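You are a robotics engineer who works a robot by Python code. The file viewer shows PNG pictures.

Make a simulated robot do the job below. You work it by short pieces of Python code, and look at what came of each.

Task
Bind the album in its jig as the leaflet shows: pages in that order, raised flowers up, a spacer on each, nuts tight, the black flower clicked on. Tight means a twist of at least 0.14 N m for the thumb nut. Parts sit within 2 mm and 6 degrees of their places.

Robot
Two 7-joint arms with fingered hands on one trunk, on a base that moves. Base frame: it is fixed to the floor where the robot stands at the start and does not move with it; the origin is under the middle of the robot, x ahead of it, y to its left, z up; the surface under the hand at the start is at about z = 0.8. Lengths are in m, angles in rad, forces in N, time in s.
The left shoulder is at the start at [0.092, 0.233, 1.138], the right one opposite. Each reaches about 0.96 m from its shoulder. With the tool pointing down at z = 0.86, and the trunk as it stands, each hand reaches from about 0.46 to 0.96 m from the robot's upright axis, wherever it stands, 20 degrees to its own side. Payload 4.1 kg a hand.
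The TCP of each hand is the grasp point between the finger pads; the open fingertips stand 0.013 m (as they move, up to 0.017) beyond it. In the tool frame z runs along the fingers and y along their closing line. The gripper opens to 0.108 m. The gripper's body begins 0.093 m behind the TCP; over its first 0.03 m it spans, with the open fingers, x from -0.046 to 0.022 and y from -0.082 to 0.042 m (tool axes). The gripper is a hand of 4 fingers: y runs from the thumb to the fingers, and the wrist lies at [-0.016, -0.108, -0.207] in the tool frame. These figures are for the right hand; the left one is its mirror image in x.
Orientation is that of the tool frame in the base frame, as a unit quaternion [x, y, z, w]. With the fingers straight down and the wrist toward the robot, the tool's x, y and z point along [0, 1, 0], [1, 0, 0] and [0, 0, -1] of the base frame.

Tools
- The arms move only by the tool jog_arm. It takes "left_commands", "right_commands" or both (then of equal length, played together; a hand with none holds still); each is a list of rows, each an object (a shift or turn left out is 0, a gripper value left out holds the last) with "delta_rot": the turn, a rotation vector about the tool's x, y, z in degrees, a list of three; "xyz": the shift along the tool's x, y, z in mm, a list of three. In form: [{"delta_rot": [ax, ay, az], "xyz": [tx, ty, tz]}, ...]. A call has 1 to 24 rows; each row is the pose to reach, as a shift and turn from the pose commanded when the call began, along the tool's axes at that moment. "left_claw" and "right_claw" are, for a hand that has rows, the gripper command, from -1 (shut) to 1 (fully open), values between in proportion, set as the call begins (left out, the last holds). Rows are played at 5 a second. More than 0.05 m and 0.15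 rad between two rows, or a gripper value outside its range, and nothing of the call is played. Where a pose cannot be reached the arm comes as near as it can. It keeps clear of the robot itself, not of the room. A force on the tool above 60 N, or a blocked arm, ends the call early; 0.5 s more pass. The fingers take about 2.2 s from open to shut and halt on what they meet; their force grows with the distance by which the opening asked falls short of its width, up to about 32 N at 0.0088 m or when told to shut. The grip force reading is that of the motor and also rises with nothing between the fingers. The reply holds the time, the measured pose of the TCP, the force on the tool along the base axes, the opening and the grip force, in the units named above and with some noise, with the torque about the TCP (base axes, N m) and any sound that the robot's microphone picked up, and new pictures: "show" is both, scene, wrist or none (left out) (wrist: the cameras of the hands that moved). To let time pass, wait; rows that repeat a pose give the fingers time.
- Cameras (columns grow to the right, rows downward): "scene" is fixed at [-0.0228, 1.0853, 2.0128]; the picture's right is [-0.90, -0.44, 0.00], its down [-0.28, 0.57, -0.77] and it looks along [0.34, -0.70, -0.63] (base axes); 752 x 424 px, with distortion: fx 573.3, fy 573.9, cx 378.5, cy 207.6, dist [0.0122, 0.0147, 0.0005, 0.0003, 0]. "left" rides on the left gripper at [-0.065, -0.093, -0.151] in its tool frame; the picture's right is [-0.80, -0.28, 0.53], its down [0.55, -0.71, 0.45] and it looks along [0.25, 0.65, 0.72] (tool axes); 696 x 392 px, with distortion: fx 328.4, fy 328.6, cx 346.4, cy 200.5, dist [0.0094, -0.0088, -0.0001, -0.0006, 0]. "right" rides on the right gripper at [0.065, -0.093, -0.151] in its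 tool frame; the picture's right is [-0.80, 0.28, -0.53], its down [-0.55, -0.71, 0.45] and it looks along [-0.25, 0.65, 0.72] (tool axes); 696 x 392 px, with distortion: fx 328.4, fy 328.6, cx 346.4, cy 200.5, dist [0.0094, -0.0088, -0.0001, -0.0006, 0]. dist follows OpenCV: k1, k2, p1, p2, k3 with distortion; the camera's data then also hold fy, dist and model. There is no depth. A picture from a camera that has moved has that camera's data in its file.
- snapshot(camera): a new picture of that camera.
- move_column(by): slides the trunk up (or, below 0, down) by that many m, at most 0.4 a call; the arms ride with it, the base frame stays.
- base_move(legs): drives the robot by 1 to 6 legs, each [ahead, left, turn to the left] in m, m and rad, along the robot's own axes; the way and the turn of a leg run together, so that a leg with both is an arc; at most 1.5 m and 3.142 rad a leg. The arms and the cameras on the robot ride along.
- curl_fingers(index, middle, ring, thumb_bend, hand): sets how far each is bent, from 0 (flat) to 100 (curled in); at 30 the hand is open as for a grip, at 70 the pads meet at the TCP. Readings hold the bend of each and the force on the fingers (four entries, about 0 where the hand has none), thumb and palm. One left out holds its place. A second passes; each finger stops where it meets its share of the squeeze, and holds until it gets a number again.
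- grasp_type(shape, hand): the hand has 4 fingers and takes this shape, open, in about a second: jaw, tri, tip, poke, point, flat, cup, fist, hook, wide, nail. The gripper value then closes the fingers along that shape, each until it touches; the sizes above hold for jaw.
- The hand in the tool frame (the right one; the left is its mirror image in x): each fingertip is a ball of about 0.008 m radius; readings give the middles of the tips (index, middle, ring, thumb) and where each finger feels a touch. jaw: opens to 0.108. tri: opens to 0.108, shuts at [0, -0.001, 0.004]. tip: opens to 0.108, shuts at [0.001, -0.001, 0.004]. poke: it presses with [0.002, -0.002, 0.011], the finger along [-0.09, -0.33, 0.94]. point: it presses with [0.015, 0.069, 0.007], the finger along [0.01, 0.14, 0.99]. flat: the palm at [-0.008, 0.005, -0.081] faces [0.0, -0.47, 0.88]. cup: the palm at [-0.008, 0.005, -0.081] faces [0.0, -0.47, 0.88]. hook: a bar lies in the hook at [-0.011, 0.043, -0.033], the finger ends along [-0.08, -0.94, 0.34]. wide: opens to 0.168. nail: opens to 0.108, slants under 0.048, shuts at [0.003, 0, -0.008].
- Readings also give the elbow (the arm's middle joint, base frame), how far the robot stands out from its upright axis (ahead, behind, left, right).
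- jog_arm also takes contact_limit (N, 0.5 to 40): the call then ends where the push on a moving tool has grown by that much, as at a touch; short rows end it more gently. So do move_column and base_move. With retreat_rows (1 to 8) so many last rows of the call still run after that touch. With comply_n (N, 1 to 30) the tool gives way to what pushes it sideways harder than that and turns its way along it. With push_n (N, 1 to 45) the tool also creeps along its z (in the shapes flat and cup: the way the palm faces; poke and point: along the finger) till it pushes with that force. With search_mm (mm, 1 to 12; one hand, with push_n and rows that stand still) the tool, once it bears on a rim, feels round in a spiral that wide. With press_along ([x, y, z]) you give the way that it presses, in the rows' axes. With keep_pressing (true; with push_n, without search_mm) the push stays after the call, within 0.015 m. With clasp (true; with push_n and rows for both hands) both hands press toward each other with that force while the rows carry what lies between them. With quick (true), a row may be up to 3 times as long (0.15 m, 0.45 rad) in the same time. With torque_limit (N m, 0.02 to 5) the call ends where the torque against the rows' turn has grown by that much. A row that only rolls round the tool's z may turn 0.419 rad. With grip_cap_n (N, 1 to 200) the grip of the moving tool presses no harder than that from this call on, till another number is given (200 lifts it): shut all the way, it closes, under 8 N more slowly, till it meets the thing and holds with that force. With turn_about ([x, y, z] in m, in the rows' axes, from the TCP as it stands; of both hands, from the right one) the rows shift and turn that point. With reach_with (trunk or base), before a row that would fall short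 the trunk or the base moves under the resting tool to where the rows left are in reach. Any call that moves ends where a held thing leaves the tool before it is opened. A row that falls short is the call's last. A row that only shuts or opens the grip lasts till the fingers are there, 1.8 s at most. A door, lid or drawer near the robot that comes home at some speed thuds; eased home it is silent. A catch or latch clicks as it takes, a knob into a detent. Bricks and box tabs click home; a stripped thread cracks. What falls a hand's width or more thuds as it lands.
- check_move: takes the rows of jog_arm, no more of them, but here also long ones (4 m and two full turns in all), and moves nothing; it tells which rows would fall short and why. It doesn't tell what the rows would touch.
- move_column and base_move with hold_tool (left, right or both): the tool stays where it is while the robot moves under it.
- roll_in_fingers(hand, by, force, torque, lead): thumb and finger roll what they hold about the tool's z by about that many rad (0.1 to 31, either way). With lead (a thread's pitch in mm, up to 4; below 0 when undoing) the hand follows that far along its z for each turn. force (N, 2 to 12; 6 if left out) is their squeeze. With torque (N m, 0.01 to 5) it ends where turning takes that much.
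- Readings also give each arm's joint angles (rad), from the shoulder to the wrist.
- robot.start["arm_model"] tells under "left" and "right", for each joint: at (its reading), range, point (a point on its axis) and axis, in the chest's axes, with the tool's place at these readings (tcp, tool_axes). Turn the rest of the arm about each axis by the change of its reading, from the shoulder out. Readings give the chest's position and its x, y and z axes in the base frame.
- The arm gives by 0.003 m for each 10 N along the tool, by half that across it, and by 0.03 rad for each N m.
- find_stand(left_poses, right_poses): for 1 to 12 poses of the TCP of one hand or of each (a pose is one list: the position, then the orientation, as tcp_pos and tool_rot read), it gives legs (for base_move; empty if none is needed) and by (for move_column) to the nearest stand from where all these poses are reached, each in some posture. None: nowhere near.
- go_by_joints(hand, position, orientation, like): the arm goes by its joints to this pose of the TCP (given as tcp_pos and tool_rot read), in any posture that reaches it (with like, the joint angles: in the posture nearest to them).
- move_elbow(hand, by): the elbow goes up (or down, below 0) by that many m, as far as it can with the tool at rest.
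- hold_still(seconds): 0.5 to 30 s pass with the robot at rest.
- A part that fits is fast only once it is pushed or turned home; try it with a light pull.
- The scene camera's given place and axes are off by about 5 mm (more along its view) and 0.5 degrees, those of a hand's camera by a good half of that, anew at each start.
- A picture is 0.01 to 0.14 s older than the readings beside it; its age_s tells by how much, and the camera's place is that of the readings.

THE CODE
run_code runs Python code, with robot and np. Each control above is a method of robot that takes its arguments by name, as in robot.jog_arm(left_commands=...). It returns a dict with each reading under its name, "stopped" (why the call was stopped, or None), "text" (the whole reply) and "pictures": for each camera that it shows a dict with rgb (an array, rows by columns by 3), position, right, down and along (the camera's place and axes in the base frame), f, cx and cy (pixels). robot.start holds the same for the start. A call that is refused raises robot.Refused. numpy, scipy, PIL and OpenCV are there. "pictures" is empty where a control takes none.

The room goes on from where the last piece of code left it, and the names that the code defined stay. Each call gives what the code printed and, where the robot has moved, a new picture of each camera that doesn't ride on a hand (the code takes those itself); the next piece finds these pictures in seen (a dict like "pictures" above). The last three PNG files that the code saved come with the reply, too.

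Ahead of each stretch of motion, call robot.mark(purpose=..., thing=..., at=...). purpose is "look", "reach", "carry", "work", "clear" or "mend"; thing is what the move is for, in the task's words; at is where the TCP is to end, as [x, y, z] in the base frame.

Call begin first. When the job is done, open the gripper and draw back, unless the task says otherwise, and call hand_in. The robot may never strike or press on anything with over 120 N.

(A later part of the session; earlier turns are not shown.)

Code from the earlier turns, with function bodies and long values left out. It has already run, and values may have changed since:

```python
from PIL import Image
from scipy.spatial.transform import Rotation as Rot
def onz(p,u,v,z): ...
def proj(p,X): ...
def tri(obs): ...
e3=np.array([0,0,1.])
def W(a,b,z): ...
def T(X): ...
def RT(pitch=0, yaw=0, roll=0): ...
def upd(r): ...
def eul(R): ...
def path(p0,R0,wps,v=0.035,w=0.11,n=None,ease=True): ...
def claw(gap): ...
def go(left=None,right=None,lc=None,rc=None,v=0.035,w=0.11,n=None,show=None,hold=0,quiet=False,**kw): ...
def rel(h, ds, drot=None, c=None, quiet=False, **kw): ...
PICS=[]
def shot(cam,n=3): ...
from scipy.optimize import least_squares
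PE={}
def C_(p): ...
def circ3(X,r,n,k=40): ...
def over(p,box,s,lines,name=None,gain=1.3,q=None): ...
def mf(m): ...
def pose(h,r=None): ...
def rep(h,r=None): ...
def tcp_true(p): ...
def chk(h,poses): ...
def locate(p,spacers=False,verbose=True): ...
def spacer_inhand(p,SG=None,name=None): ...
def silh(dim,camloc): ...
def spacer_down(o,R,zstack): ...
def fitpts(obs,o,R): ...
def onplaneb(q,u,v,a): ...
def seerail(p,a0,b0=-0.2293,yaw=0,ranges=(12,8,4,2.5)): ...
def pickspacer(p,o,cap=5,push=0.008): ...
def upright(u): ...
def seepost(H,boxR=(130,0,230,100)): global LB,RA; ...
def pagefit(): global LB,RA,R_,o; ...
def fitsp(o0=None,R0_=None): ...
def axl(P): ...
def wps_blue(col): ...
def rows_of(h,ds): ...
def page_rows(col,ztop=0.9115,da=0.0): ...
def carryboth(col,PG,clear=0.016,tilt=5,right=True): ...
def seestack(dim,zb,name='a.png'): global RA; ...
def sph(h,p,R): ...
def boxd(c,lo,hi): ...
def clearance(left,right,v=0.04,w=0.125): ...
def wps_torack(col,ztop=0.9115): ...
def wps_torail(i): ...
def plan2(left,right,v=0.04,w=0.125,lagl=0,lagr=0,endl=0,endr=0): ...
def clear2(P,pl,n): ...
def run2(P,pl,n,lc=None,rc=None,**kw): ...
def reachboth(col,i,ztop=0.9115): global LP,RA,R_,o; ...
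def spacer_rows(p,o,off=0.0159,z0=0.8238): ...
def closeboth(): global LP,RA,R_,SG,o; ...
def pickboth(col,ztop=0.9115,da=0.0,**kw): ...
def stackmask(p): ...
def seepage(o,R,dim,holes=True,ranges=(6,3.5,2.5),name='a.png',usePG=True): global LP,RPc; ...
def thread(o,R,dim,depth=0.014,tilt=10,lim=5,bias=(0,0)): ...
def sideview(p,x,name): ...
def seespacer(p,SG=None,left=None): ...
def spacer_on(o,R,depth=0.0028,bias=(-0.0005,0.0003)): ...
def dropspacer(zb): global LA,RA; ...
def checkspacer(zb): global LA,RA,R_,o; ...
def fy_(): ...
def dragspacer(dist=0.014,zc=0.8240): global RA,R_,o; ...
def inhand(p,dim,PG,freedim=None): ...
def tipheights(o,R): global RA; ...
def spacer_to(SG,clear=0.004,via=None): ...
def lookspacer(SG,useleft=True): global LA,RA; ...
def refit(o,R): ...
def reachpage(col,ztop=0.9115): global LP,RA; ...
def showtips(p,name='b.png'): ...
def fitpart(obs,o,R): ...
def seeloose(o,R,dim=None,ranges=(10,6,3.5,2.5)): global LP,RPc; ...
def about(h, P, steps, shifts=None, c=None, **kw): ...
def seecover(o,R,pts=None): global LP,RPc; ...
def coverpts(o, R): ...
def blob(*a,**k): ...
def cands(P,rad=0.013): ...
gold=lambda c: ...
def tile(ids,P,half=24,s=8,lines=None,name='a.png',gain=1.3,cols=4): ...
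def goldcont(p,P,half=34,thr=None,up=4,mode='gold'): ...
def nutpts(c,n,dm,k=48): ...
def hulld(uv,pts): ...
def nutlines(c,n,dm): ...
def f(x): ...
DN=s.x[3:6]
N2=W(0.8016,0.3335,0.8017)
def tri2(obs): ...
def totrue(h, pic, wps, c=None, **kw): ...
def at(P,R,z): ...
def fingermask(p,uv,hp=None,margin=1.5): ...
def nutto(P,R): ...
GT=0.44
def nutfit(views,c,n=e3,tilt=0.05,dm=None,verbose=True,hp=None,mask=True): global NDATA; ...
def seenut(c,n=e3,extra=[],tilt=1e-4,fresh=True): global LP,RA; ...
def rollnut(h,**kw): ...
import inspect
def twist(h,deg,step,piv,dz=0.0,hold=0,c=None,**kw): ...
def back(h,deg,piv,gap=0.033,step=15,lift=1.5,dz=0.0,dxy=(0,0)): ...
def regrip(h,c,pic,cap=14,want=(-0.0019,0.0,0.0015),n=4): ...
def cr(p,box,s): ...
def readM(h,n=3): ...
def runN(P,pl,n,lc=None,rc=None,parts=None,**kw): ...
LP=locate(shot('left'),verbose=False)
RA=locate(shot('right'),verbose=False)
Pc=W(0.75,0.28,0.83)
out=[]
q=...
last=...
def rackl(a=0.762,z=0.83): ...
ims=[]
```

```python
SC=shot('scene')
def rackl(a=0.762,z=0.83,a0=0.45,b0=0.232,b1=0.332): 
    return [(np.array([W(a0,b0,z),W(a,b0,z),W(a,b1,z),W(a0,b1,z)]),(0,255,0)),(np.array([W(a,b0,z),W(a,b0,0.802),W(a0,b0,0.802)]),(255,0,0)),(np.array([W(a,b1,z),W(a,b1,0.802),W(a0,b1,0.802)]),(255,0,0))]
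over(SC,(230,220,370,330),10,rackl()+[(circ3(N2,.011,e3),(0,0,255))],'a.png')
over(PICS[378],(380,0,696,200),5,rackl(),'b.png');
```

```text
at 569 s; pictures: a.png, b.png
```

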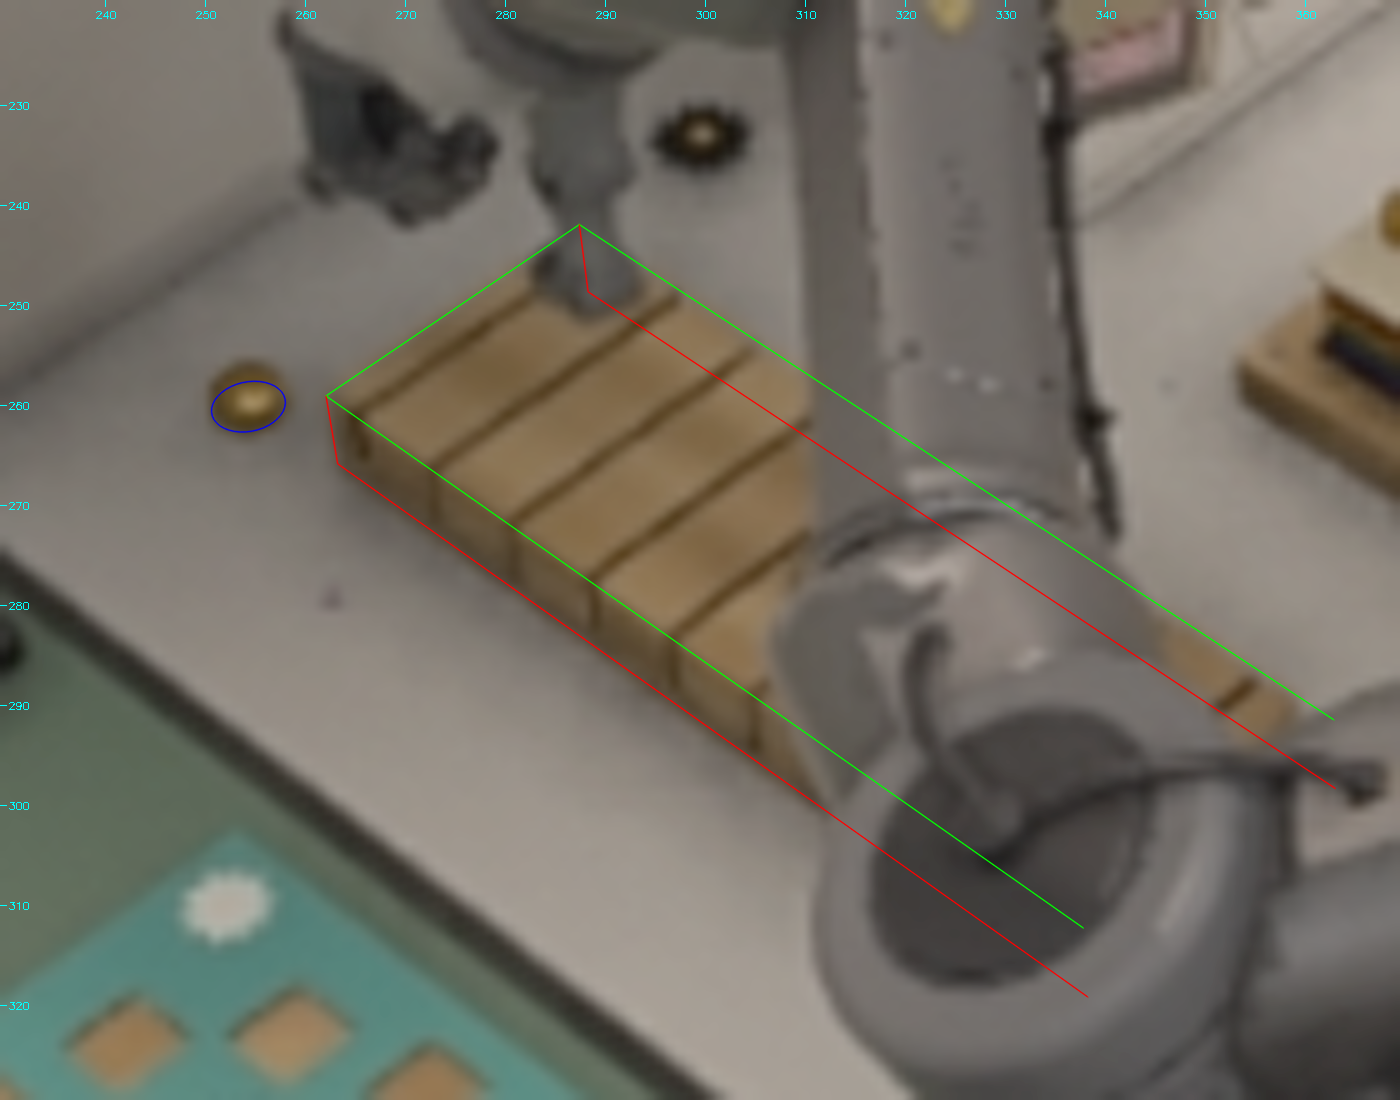

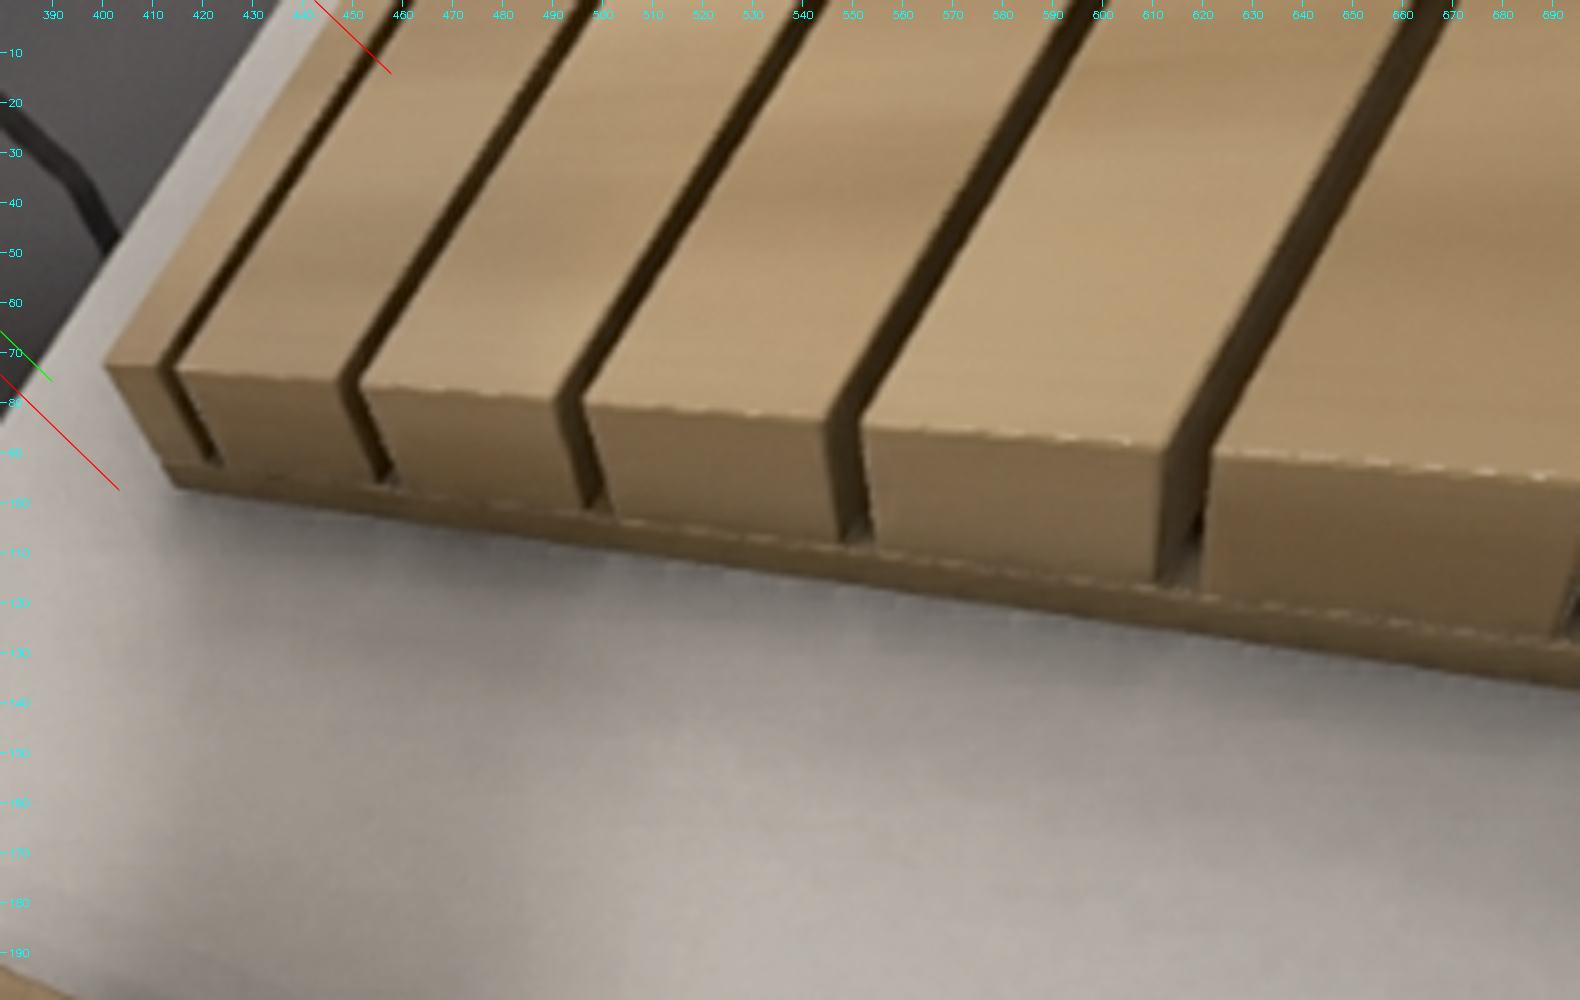

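```python
def RY(yaw,tilt):
    R=RT(0,yaw,0); return R@Rot.from_rotvec([0,np.radians(tilt),0]).as_matrix()
Rg=RY(-28,6); print('wrist',T(W(0.8005,0.332,0.8135)+Rg@np.array([0.016,-0.108,-0.207])).round(3))
N2=W(0.8003,0.332,0.802)
p0,R0_=pose('left')
pl=path(p0,R0_,[(W(0.775,0.33,0.885),Rg),(W(0.797,0.333,0.85),Rg),(W(0.8003,0.332,0.8125),Rg)],0.04,0.14)
txt=chk('left',pl); print(txt)
if txt.startswith('every'):
    r=upd(robot.grasp_type(shape='tip',hand='left'))
    r=go(left=[(W(0.765,0.33,0.89),Rg),(W(0.795,0.333,0.853),Rg)],lc=claw(0.034),v=0.022,w=0.1,grip_cap_n=6)
    LP=locate(shot('left'),verbose=False); print(PE.get(LP['id']),r['left_fingertips'])
    over(LP,(200,100,520,392),4,rackl(a0=0.7)+nutlines(N2,e3,DN),'a.png')
```

```text
wrist [0.702 0.378 1.021]
every row is in reach
left fingertips at the last pose, as now bent (base frame): [[0.875, 0.094, 0.82], [0.857, 0.118, 0.864], [0.866, 0.133, 0.875], [0.839, 0.131, 0.822]]
left t 572.4 T [0.7936 0.3347 0.8539] pyr [ -0.29 -27.87   6.25] F [-0.5 -0.9  0.3] M [0.02 0.01 0.02] gap 0.0354 ff [0.1, 0.0, 0.0, 0.0, 0.0, 0.0] stop None
None [[-0.0018, 0.024, 0.003], [0.01, -0.0043, -0.0511], [0.027, -0.0083, -0.0602], [0.0018, -0.0257, 0.0029]]
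at 572 s; pictures: scene, a.png
```

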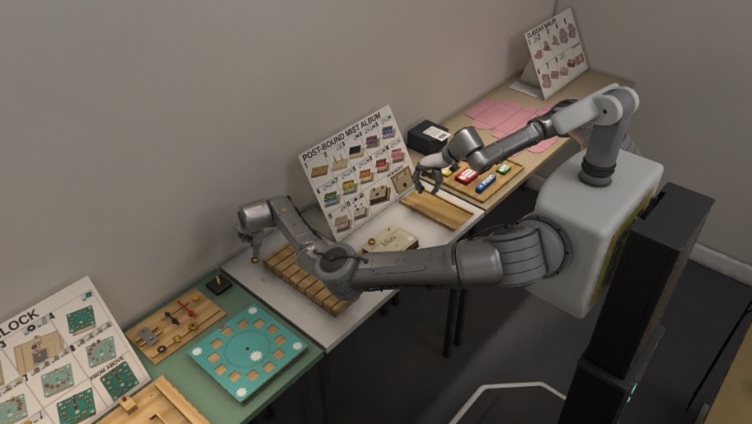

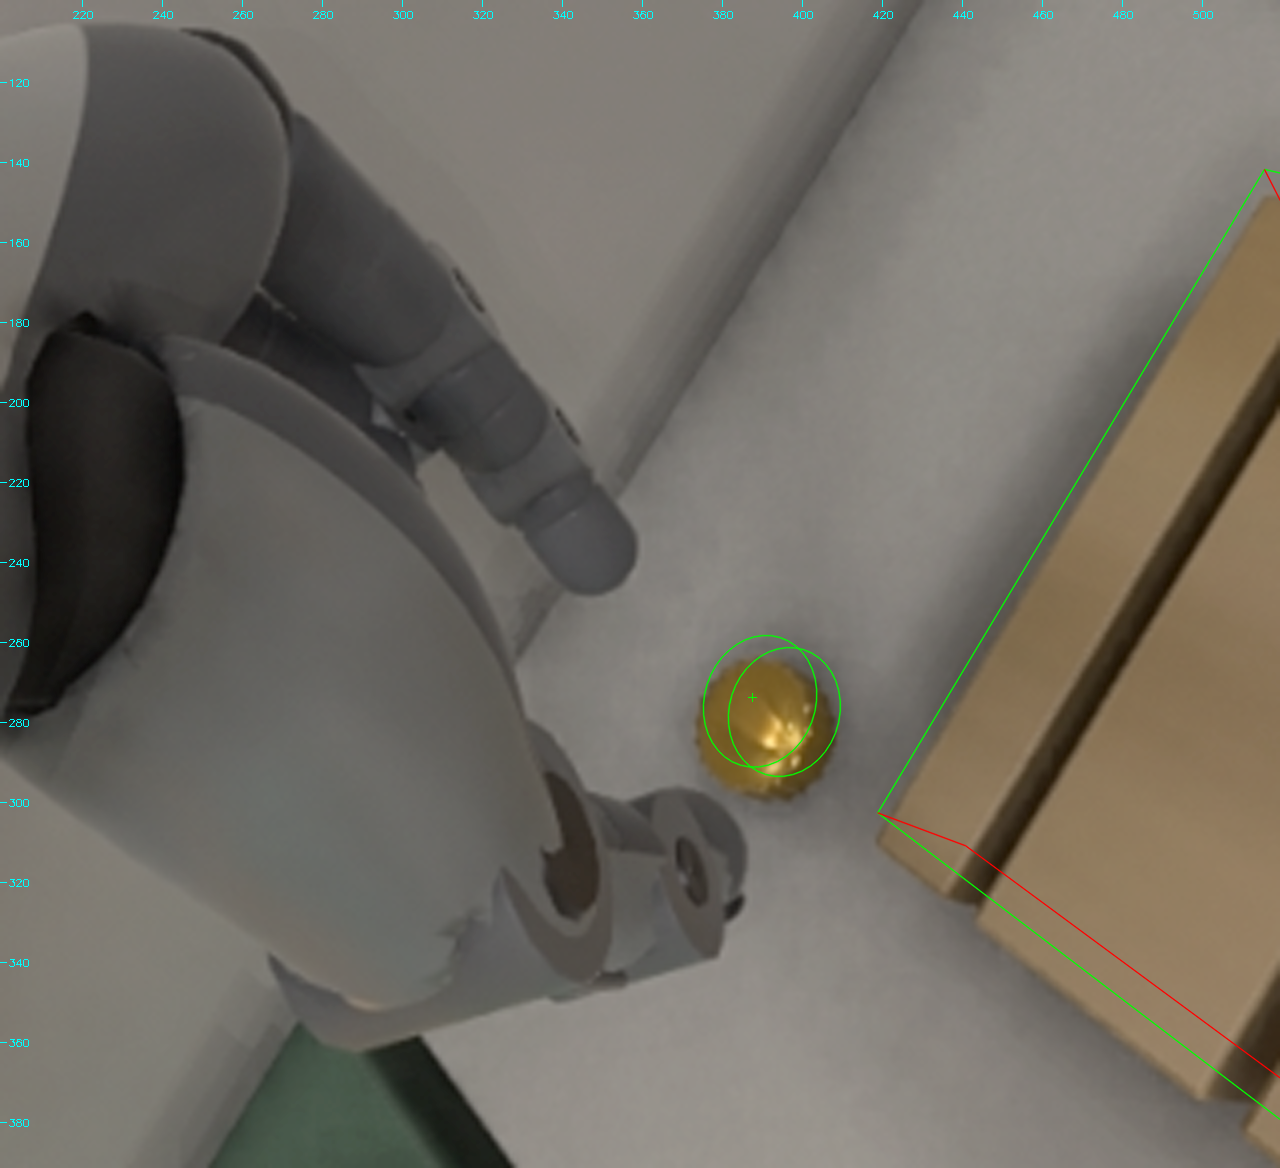

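```python
q=C_(LP); tp,tR=tcp_true(LP)
def onx(uv,x):
    P=onz(q,uv[0],uv[1],0.7); d=tR.T@(P-q['position']); o=tR.T@(q['position']-tp); return o+d*(x-o[0])/d[0]
for nm,uv,x in [('thumb IP',(372,317),-0.008),('thumb MP',(342,310),-0.013),('idx DIP',(341.5,205.5),-0.009),('idx PIP',(316.5,172),-0.01)]:
    print(nm,onx(uv,x).round(4),onx(uv,x-0.002).round(4))
g=onz(q,390.5,282,0.807); g[2]=0.802
def nutfit1(p,c,zs=1e-4):
    ct=goldcont(p,c+e3*0.005,half=40,thr=GT); qq=C_(p)
    f=lambda x: np.concatenate([hulld(proj(qq,nutpts(c+x,e3,DN)),ct)+0.25,[x[2]/zs]])
    s=least_squares(f,np.zeros(3),loss='cauchy',f_scale=0.6,x_scale=.001); print('nut',T(c+s.x).round(4),(abs(s.fun[:-1])<0.6).sum(),len(ct)); return c+s.x
n2=nutfit1(LP,g); nutfit1(LP,g,0.01)
print('rack corner',T(onz(q,418,309.5,0.83)).round(4),T(onz(q,516.5,148.5,0.83)).round(4),'wall',T(onz(q,330,262,0.802)).round(4),T(onz(q,425,108,0.802)).round(4))
print('tcp',T(tp).round(4),eul(tR))
```

```text
thumb IP [-0.008  -0.0373 -0.0177] [-0.01   -0.0393 -0.0225]
thumb MP [-0.013  -0.0446 -0.0526] [-0.015  -0.0465 -0.0565]
idx DIP [-0.009   0.0356 -0.0071] [-0.011   0.0308 -0.0124]
idx PIP [-0.01    0.0485 -0.0287] [-0.012   0.0431 -0.0333]
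nut [0.803  0.3366 0.7959] 120 133
nut [0.803  0.3366 0.7958] 120 133
rack corner [0.7605 0.3351 0.83  ] [0.7597 0.2355 0.83  ] wall [0.8591 0.3533 0.802 ] [0.8576 0.2079 0.802 ]
tcp [0.7936 0.3347 0.8539] [ -0.29 -27.87   6.25]
at 572 s; pictures: none, as the robot has not moved
```

```python
def nutfit1(p,c):
    ct=goldcont(p,c+e3*0.005,half=40,thr=GT); qq=C_(p)
    f=lambda x: hulld(proj(qq,nutpts(c+np.r_[x,0],e3,DN)),ct)+0.25
    s=least_squares(f,np.zeros(2),loss='cauchy',f_scale=0.6,x_scale=.001); print('nut',T(c+np.r_[s.x,0]).round(4),(abs(s.fun)<0.6).sum(),len(ct),np.median(s.fun).round(2)); return c+np.r_[s.x,0]
n2=nutfit1(LP,g)
PT_=np.array([-0.0003,-0.0005,0.0033])  # middle between the tip centres, tip shape
def attip(P,R,z): 
    q=P.copy(); q[2]=z; return (q-R@PT_,R)
pg,_=attip(n2,Rg,0.8105); print('tcp goal',T(pg).round(4))
for nm,x in [('thumb IP',(0.002,-0.04,-0.02)),('thumb MP',(0.002,-0.046,-0.055)),('thumb tip',(0.002,-0.0257,0.003)),('idx PIP',(0,0.048,-0.03)),('body',(0.046,0.042,-0.1)),('ring',(0.036,0.044,-0.05))]:
    print(nm,T(pg+Rg@np.array(x)).round(4))
```

```text
nut [0.7991 0.3357 0.802 ] 77 133 -0.52
tcp goal [0.7995 0.3354 0.8138]
thumb IP [0.7641 0.3541 0.8339]
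thumb MP [0.7571 0.3537 0.8687]
thumb tip [0.7779 0.3495 0.811 ]
idx PIP [0.8404 0.3101 0.8436]
body [0.8531 0.3468 0.9181]
ring [0.8527 0.3417 0.8673]
at 572 s; pictures: none, as the robot has not moved
```

```python
robot.mark(purpose='reach',thing='second thumb nut',at=[float(v) for v in pg])
r=totrue('left',LP,[attip(n2,Rg,z) for z in (0.843,0.833,0.824,0.817,0.814)],contact_limit=2.0)
LP=locate(shot('left'),verbose=False); q=C_(LP); tp,tR=tcp_true(LP)
n2b=nutfit1(LP,n2); print('tcp',T(tp).round(4),'nut in tool',(tR.T@(n2b+e3*0.008-tp)*1000).round(1),r['left_fingertips'])
over(LP,(280,180,460,360),6,nutlines(n2b,e3,DN),'a.png');
```

```text
left t 575.0 T [0.7999 0.3346 0.8168] pyr [  0.19 -28.09   5.97] F [-0.2  0.1 -1. ] M [0.01 0.02 0.  ] gap 0.0354 ff [0.1, 0.1, 0.1, 0.0, 0.0, 0.1] stop None
nut [0.8    0.3346 0.802 ] 114 151 -0.36
tcp [0.7999 0.3346 0.8168] nut in tool [-0.6  0.1  6.7] [[-0.0018, 0.024, 0.003], [0.009, -0.0036, -0.0513], [0.027, -0.0083, -0.0602], [0.0018, -0.0257, 0.0029]]
at 575 s; pictures: scene, a.png
```

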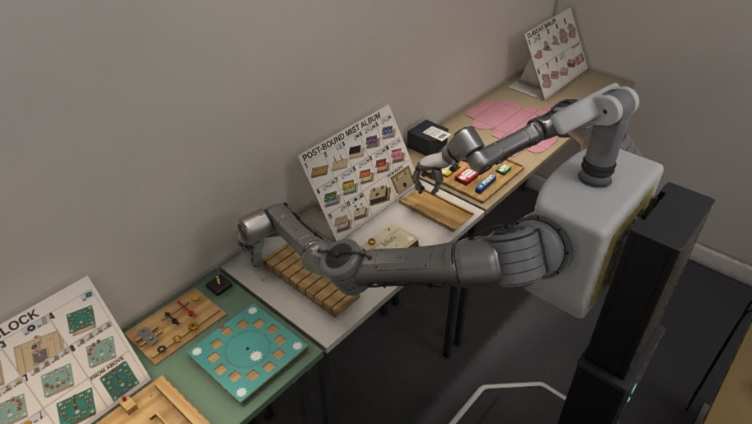

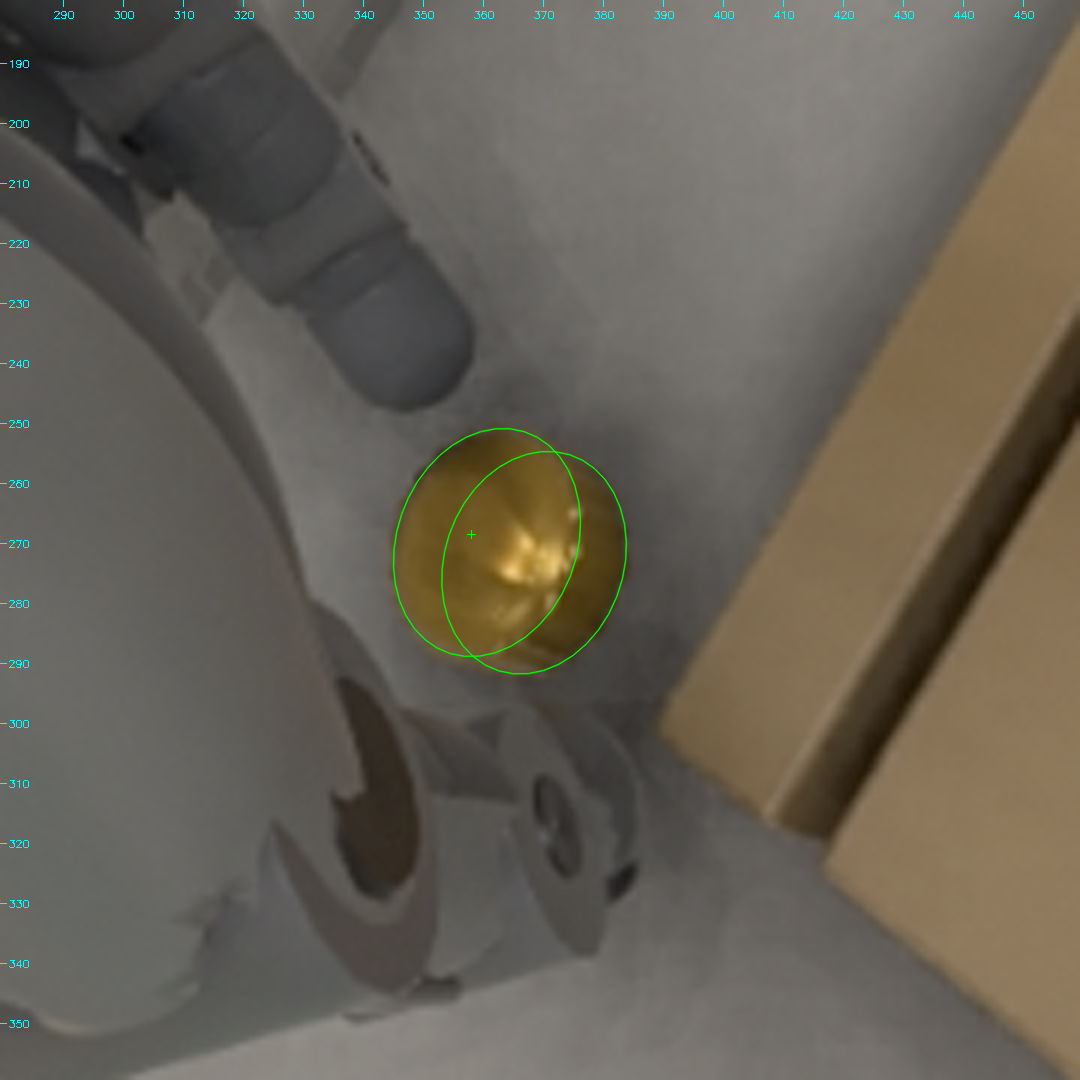

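```python
r=rel('left',[(0,0,-0.001*i) for i in (2,3.5,4.5,5.5,6.5,7.5,8.5)],contact_limit=1.5)
print(r.get('left_touch'))
if r['stopped']:
    r=rel('left',[(0,0,0.0004)]*6,c=-1,grip_cap_n=6)
    print(r['left_fingertips'])
LP=locate(shot('left'),verbose=False); q=C_(LP); tp,tR=tcp_true(LP)
n2b=nutfit1(LP,n2b); print('tcp',T(tp).round(4),'nut bottom in tool',(tR.T@(n2b-tp)*1000).round(1))
over(LP,(280,180,460,360),6,nutlines(n2b,e3,DN),'a.png');
```

```text
left t 576.3 T [0.7995 0.3334 0.8142] pyr [  0.15 -28.26   5.98] F [-0.8  0.5  1.6] M [-0.04 -0.04 -0.02] gap 0.0329 ff [2.4, 0.1, 0.0, 0.0, 0.1, 0.0] stop stopped in row 4 (left hand): the force on the tool changed by as much as was asked; the commanded pose now lies on the row's line, as far along as the tool got
  extra {'left_touch': [[-0.0031, 0.0266, 0.0122], None, None, None], 'stopped in row 4 (left hand)': "the force on the tool changed by as much as was asked; the commanded pose now lies on the row's line, as far along as the tool got"}
[[-0.0031, 0.0266, 0.0122], None, None, None]
left t 578.5 T [0.8013 0.3347 0.816 ] pyr [  0.16 -28.11   6.03] F [ 0.2 -0.1  1.4] M [0.01 0.02 0.01] gap 0.0161 ff [5.6, 0.0, 0.0, 0.0, 5.7, 0.0] stop None
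  extra {'left_touch': [[0.0, 0.0082, 0.0048], None, None, [0.0, -0.0134, 0.0047]]}
[[-0.0003, 0.0131, 0.0043], [0.0089, -0.0027, -0.062], [0.0273, -0.0066, -0.0704], [0.0012, -0.0192, 0.0024]]
nut [0.7978 0.3363 0.802 ] 92 150 -0.28
tcp [0.8013 0.3347 0.816 ] nut bottom in tool [-1.7 -3.8 13.9]
at 579 s; pictures: scene, a.png
```

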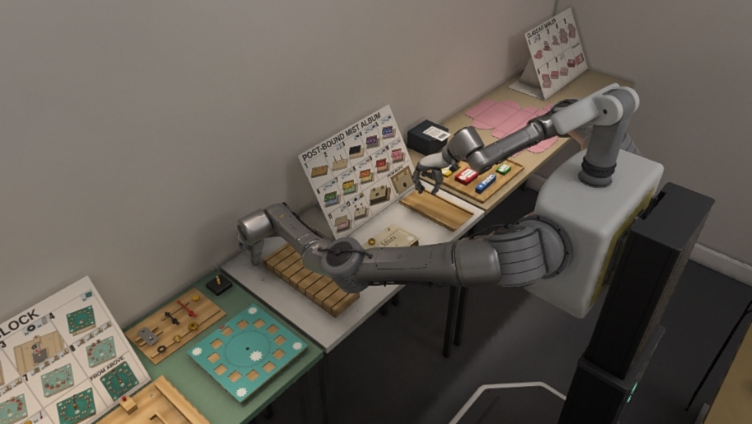

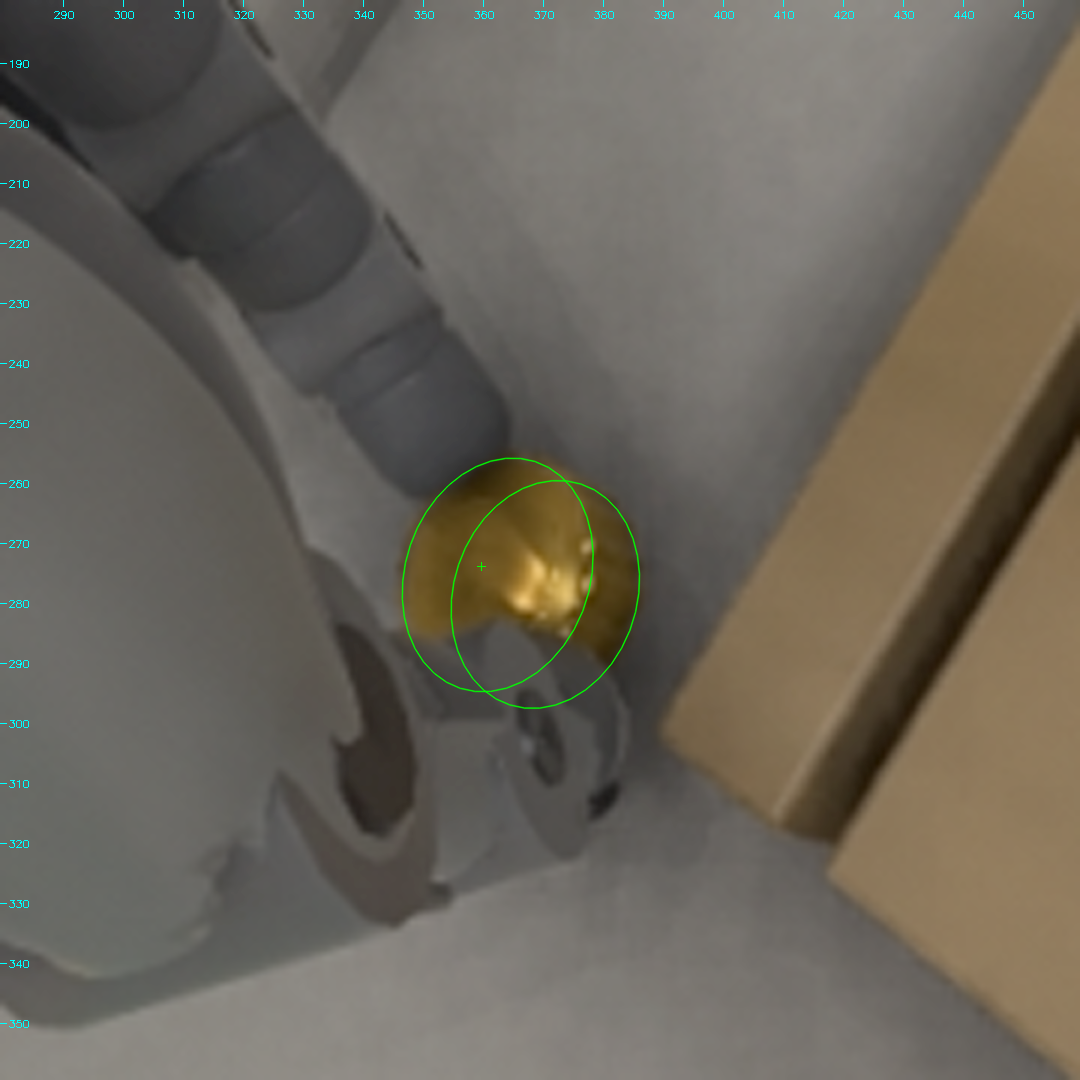

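```python
robot.mark(purpose='carry',thing='second thumb nut',at=[float(v) for v in W(0.548,0.0055,0.873)])
r=rel('left',[(0,0,0.004),(0,0,0.012),(-0.001,0,0.022),(-0.004,0,0.034),(-0.010,-0.002,0.046),(-0.018,-0.005,0.056)])
print(r['left_fingertips'])
LP=locate(shot('left'),verbose=False); q=C_(LP); tp,tR=tcp_true(LP)
g=tp+tR@np.array([-0.0017,-0.0038,0.0139])
over(LP,(300,210,430,340),8,nutlines(g,e3,DN),'a.png');
```

```text
left t 579.8 T [0.8013 0.3334 0.8373] pyr [  0.06 -28.11   6.06] F [ 0.2  0.5 -1. ] M [-0.01  0.02 -0.01] gap 0.0002 ff [0.0, 0.1, 0.0, 0.0, 0.1, 0.0] stop stopped in row 5 (left hand): the held thing left the tool; the commanded pose is now the measured one
  extra {'stopped in row 5 (left hand)': 'the held thing left the tool; the commanded pose is now the measured one'}
[[-0.002, 0.0061, 0.0051], [0.0095, -0.0039, -0.0513], [0.0268, -0.0081, -0.06], [-0.0006, -0.009, 0.0026]]
at 580 s; pictures: scene, a.png
```

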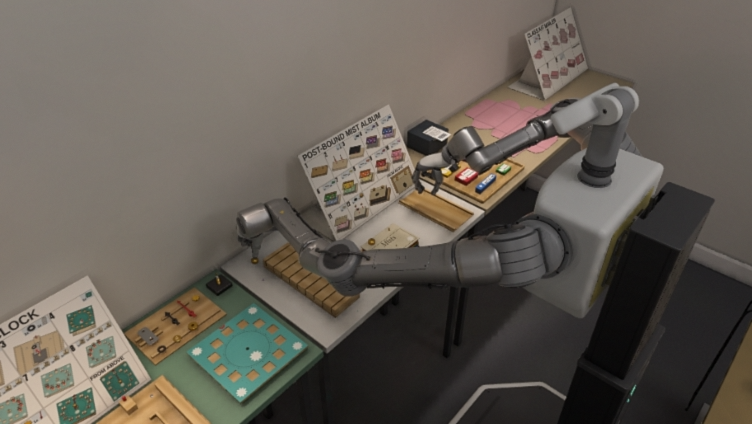

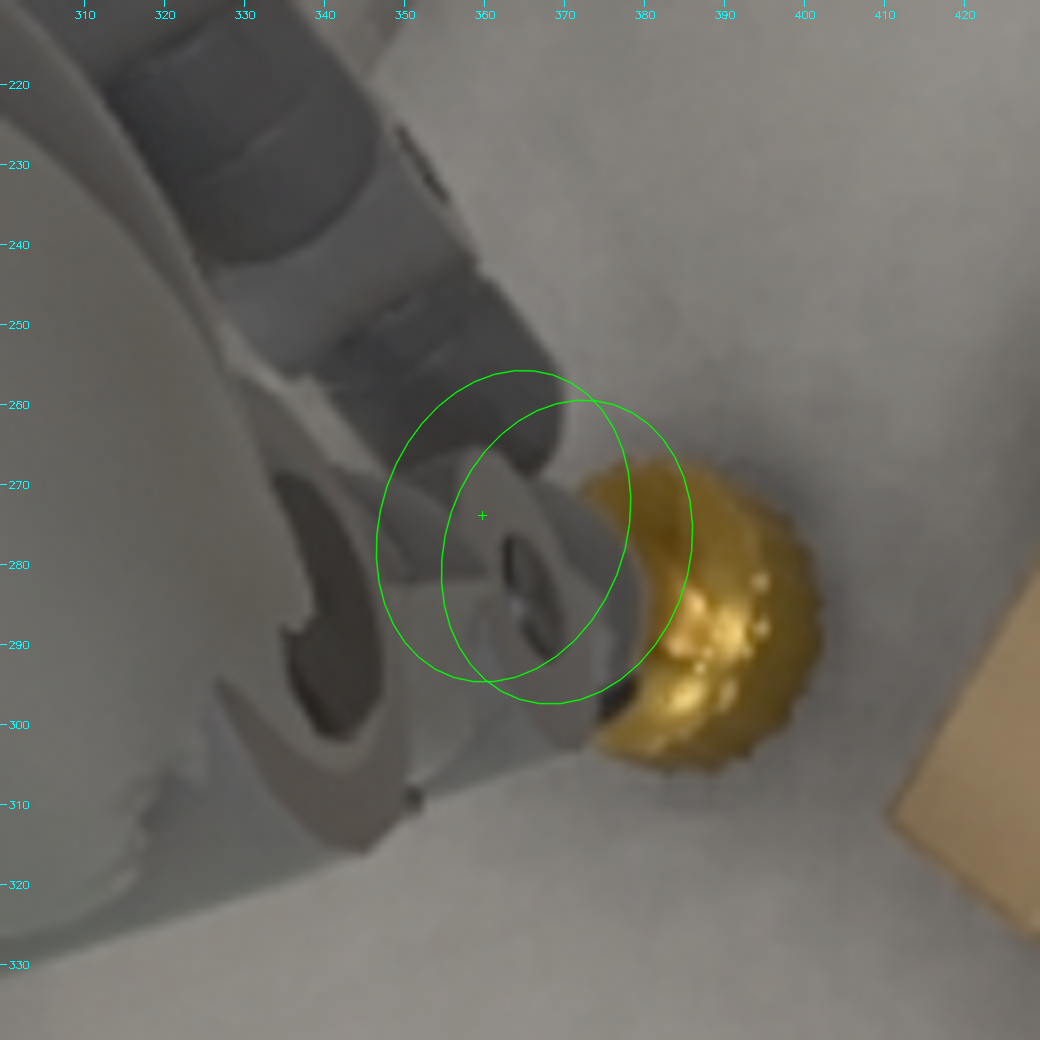

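```python
g=onz(C_(LP),385,287,0.807); g[2]=0.802
robot.mark(purpose='mend',thing='second thumb nut',at=[float(v) for v in W(0.798,0.336,0.802)])
r=rel('left',[(-0.008,0.004,0.004),(-0.018,0.008,0.008),(-0.022,0.010,0.010)],c=claw(0.06))
r=upd(robot.grasp_type(shape='nail',hand='left')); rep('left')
LP=locate(shot('left'),verbose=False); n2=nutfit1(LP,g)
print('rack corner expected',proj(C_(LP),W(0.7605,0.3351,0.83)))
over(LP,(250,150,500,392),5,nutlines(n2,e3,DN)+rackl(0.7605,a0=0.7,b0=0.2355,b1=0.3351),'a.png');
```

```text
left t 581.5 T [0.7768 0.3433 0.8473] pyr [  0.13 -28.26   5.97] F [-0.5  0.3  0.1] M [0.02 0.01 0.02] gap 0.0626 ff [0.0, 0.0, 0.1, 0.1, 0.1, 0.0] stop None
left t 582.4 T [0.777  0.3434 0.847 ] pyr [  0.14 -28.25   5.97] F [0.2 0.1 0.5] M [0.03 0.02 0.01] gap 0.1057 ff [0.0, 0.0, 0.0, 0.0, 0.0, 0.1] stop None
nut [0.7972 0.3359 0.802 ] 96 125 -0.43
rack corner expected [[397.67441271 275.96199042]]
at 582 s; pictures: scene, a.png
```

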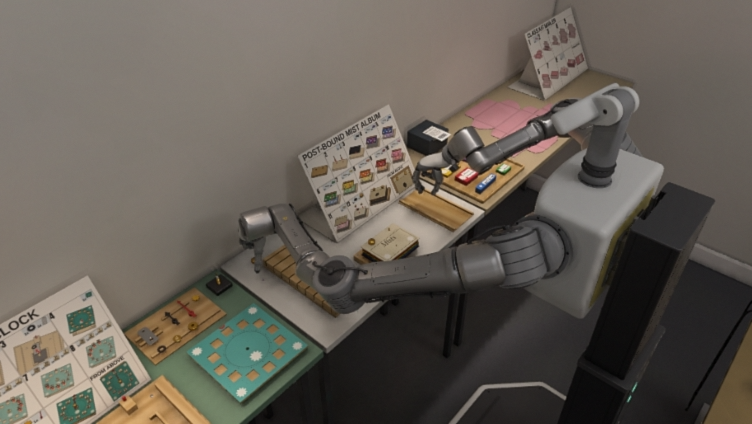

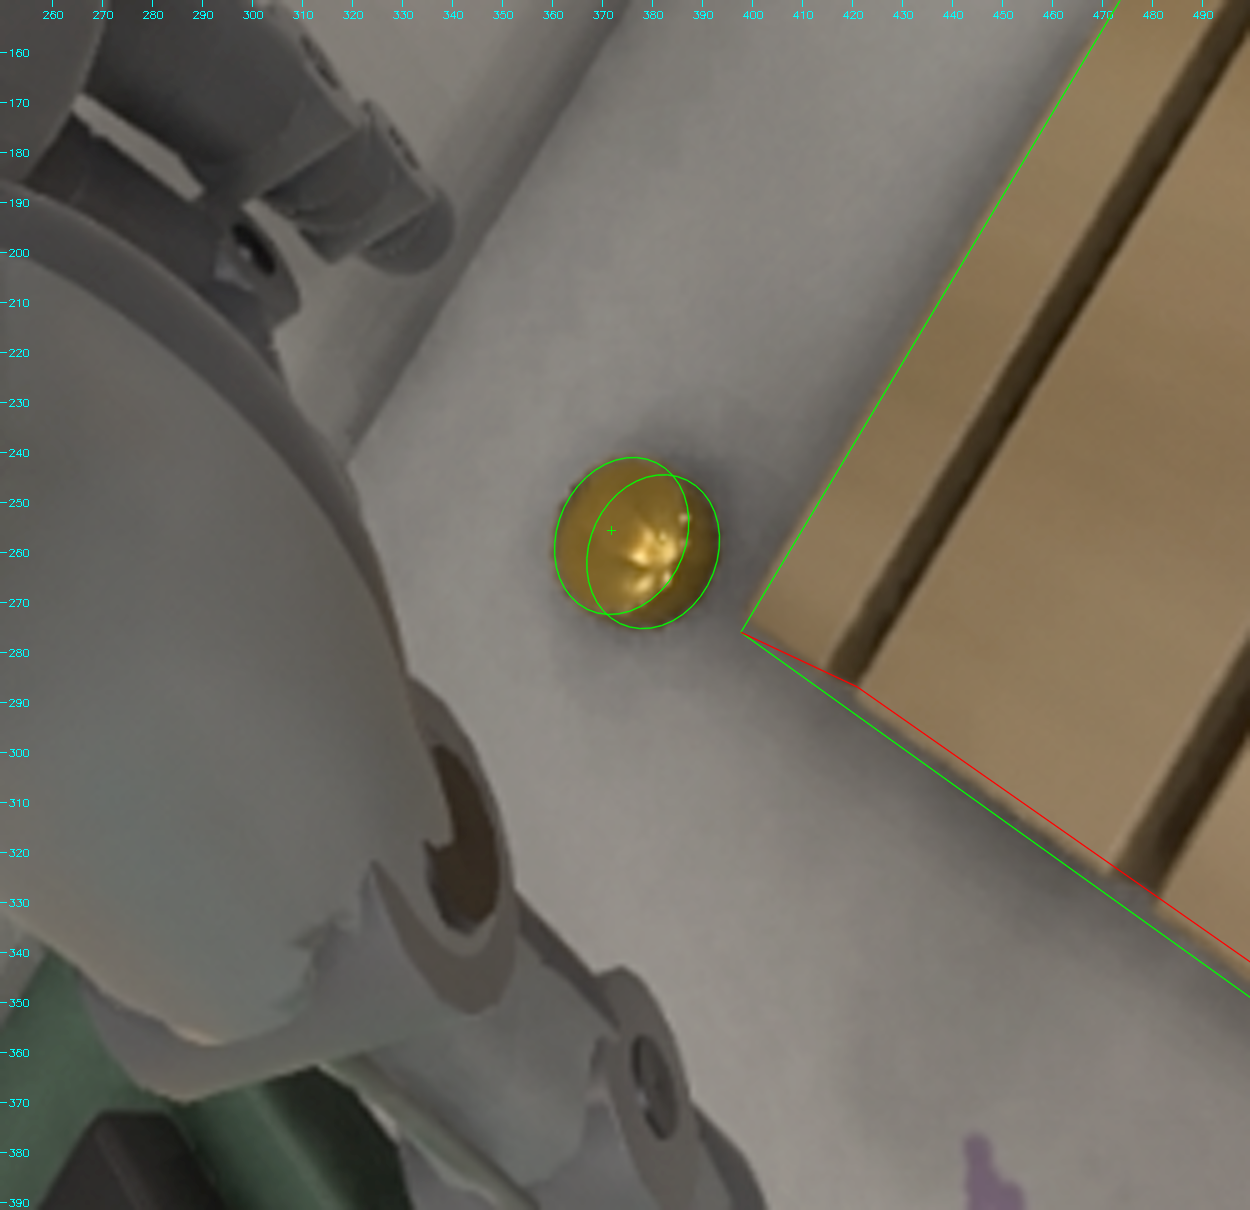

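```python
PN_=np.array([-0.0014,-0.0003,-0.0083])
def atn(P,R,z):
    q=P.copy(); q[2]=z; return (q-R@PN_,R)
tp,tR=tcp_true(LP)
wps=[(tp+W(0.002,0,0),Rg),(tp+W(0.006,-0.002,0),Rg),(tp+W(0.012,-0.004,-0.002),Rg),(tp+W(0.017,-0.006,-0.005),Rg)]+[atn(n2,Rg,z) for z in (0.844,0.837,0.830,0.824,0.819,0.816)]
r=totrue('left',LP,wps,c=claw(0.033),contact_limit=2.0)
LP=locate(shot('left'),verbose=False); tp,tR=tcp_true(LP)
n2b=nutfit1(LP,n2); print('tcp',T(tp).round(4),'nut rim in tool',(tR.T@(n2b+e3*0.008-tp)*1000).round(1),r['left_fingertips'])
over(LP,(280,180,460,360),6,nutlines(n2b,e3,DN),'a.png');
```

```text
left t 586.1 T [0.7989 0.3373 0.8089] pyr [  0.1  -28.2    5.89] F [0.1 0.  0. ] M [-0.02  0.    0.  ] gap 0.034 ff [0.0, 0.0, 0.0, 0.0, 0.1, 0.1] stop None
nut [0.7968 0.3362 0.802 ] 112 158 -0.25
tcp [0.7989 0.3373 0.8089] nut rim in tool [-1.9 -1.4 -1.3] [[-0.0014, 0.0234, -0.0081], [0.0095, -0.0039, -0.0513], [0.0268, -0.0084, -0.0595], [0.0015, -0.0252, -0.0088]]
at 586 s; pictures: scene, a.png
```

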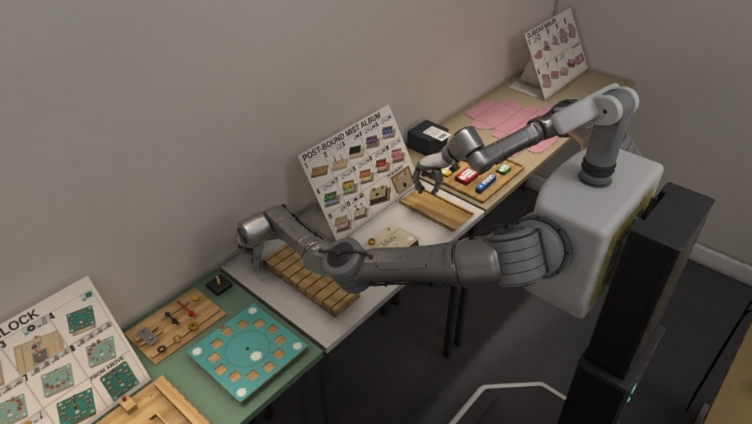

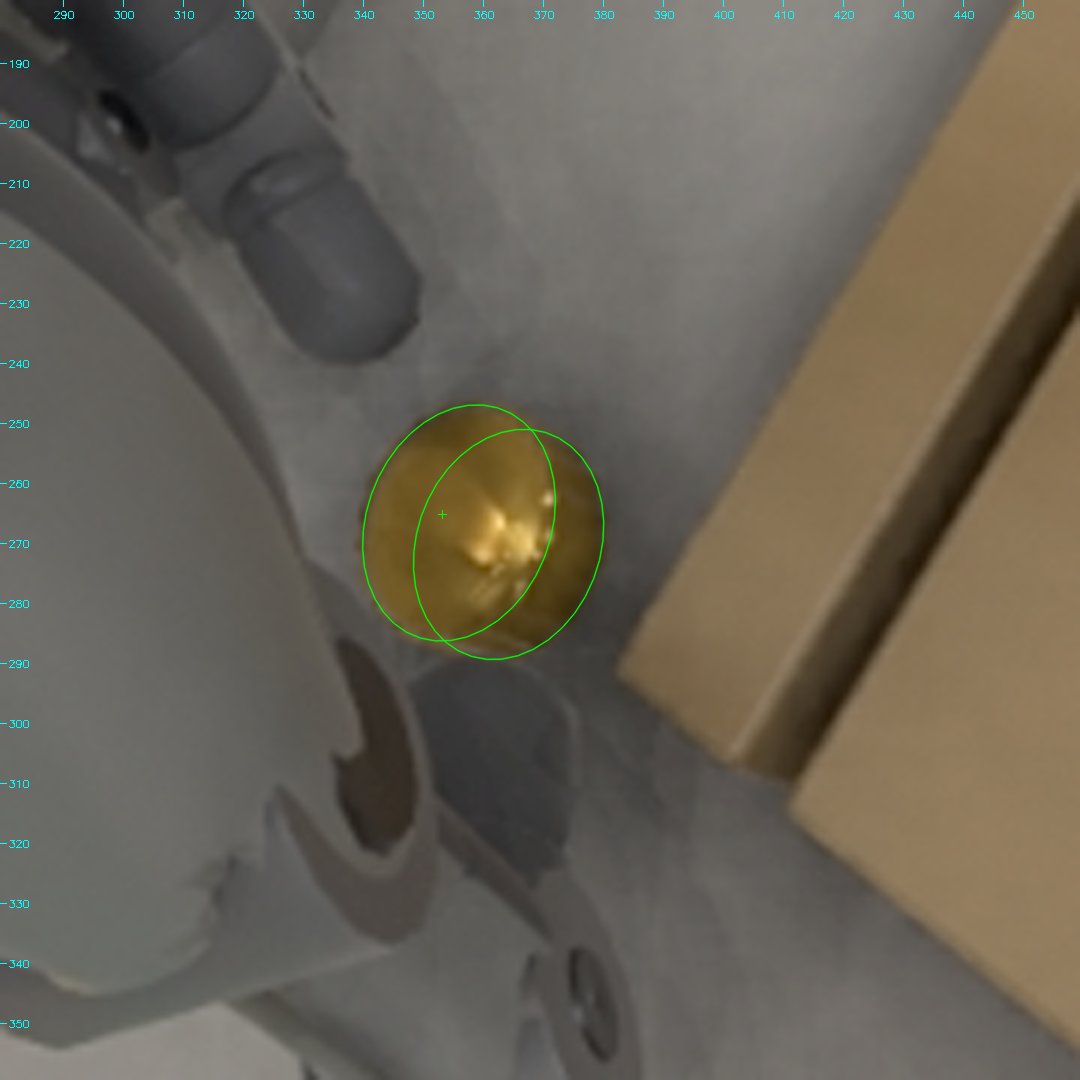

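```python
r=upd(robot.jog_arm(left_commands=[{'xyz':[-0.3,-1.0,2.5]},{'xyz':[-0.3,-1.0,3.5]}]+[{'xyz':[-0.3,-1.0,3.5]}]*4,push_n=3)); rep('left')
if T(r['left_mean force'] if 'left_mean force' in r else r['left_contact_force'])[2]>1.8:
    r=rel('left',[(0,0,0)]*5,c=-1,grip_cap_n=5,push_n=3); print(r['left_fingertips'])
LP=locate(shot('left'),verbose=False); tp,tR=tcp_true(LP)
n2b=nutfit1(LP,n2b); print('tcp',T(tp).round(4),'nut bottom in tool',(tR.T@(n2b-tp)*1000).round(1))
over(LP,(280,180,460,360),6,nutlines(n2b,e3,DN),'a.png');
```

```text
left t 587.5 T [0.7999 0.3381 0.8023] pyr [  0.25 -28.2    5.89] F [-0.1  0.1  2.2] M [-0.04 -0.02  0.  ] gap 0.0339 ff [3.0, 0.0, 0.0, 0.0, 0.3, 0.0] stop None
  extra {'left_touch': [[-0.0055, 0.0211, 0.0017], None, None, [-0.0034, -0.0211, -0.0002]]}
left t 589.7 T [0.7995 0.3383 0.8024] pyr [  0.22 -28.18   5.94] F [ 0.7 -0.5  2.6] M [-0.04 -0.05  0.03] gap 0.0187 ff [6.3, 0.1, 0.0, 0.1, 3.6, 0.0] stop None
  extra {'left_touch': [[-0.004, 0.0131, -0.0042], None, None, [-0.0008, -0.0087, -0.0083]]}
[[-0.002, 0.0164, -0.0075], [0.0095, -0.0032, -0.061], [0.0273, -0.0066, -0.0688], [-0.0006, -0.0158, -0.0089]]
nut [0.7981 0.3368 0.802 ] 89 143 -0.27
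tcp [0.7995 0.3383 0.8024] nut bottom in tool [-2.  -0.5  0.2]
at 590 s; pictures: scene, a.png
```

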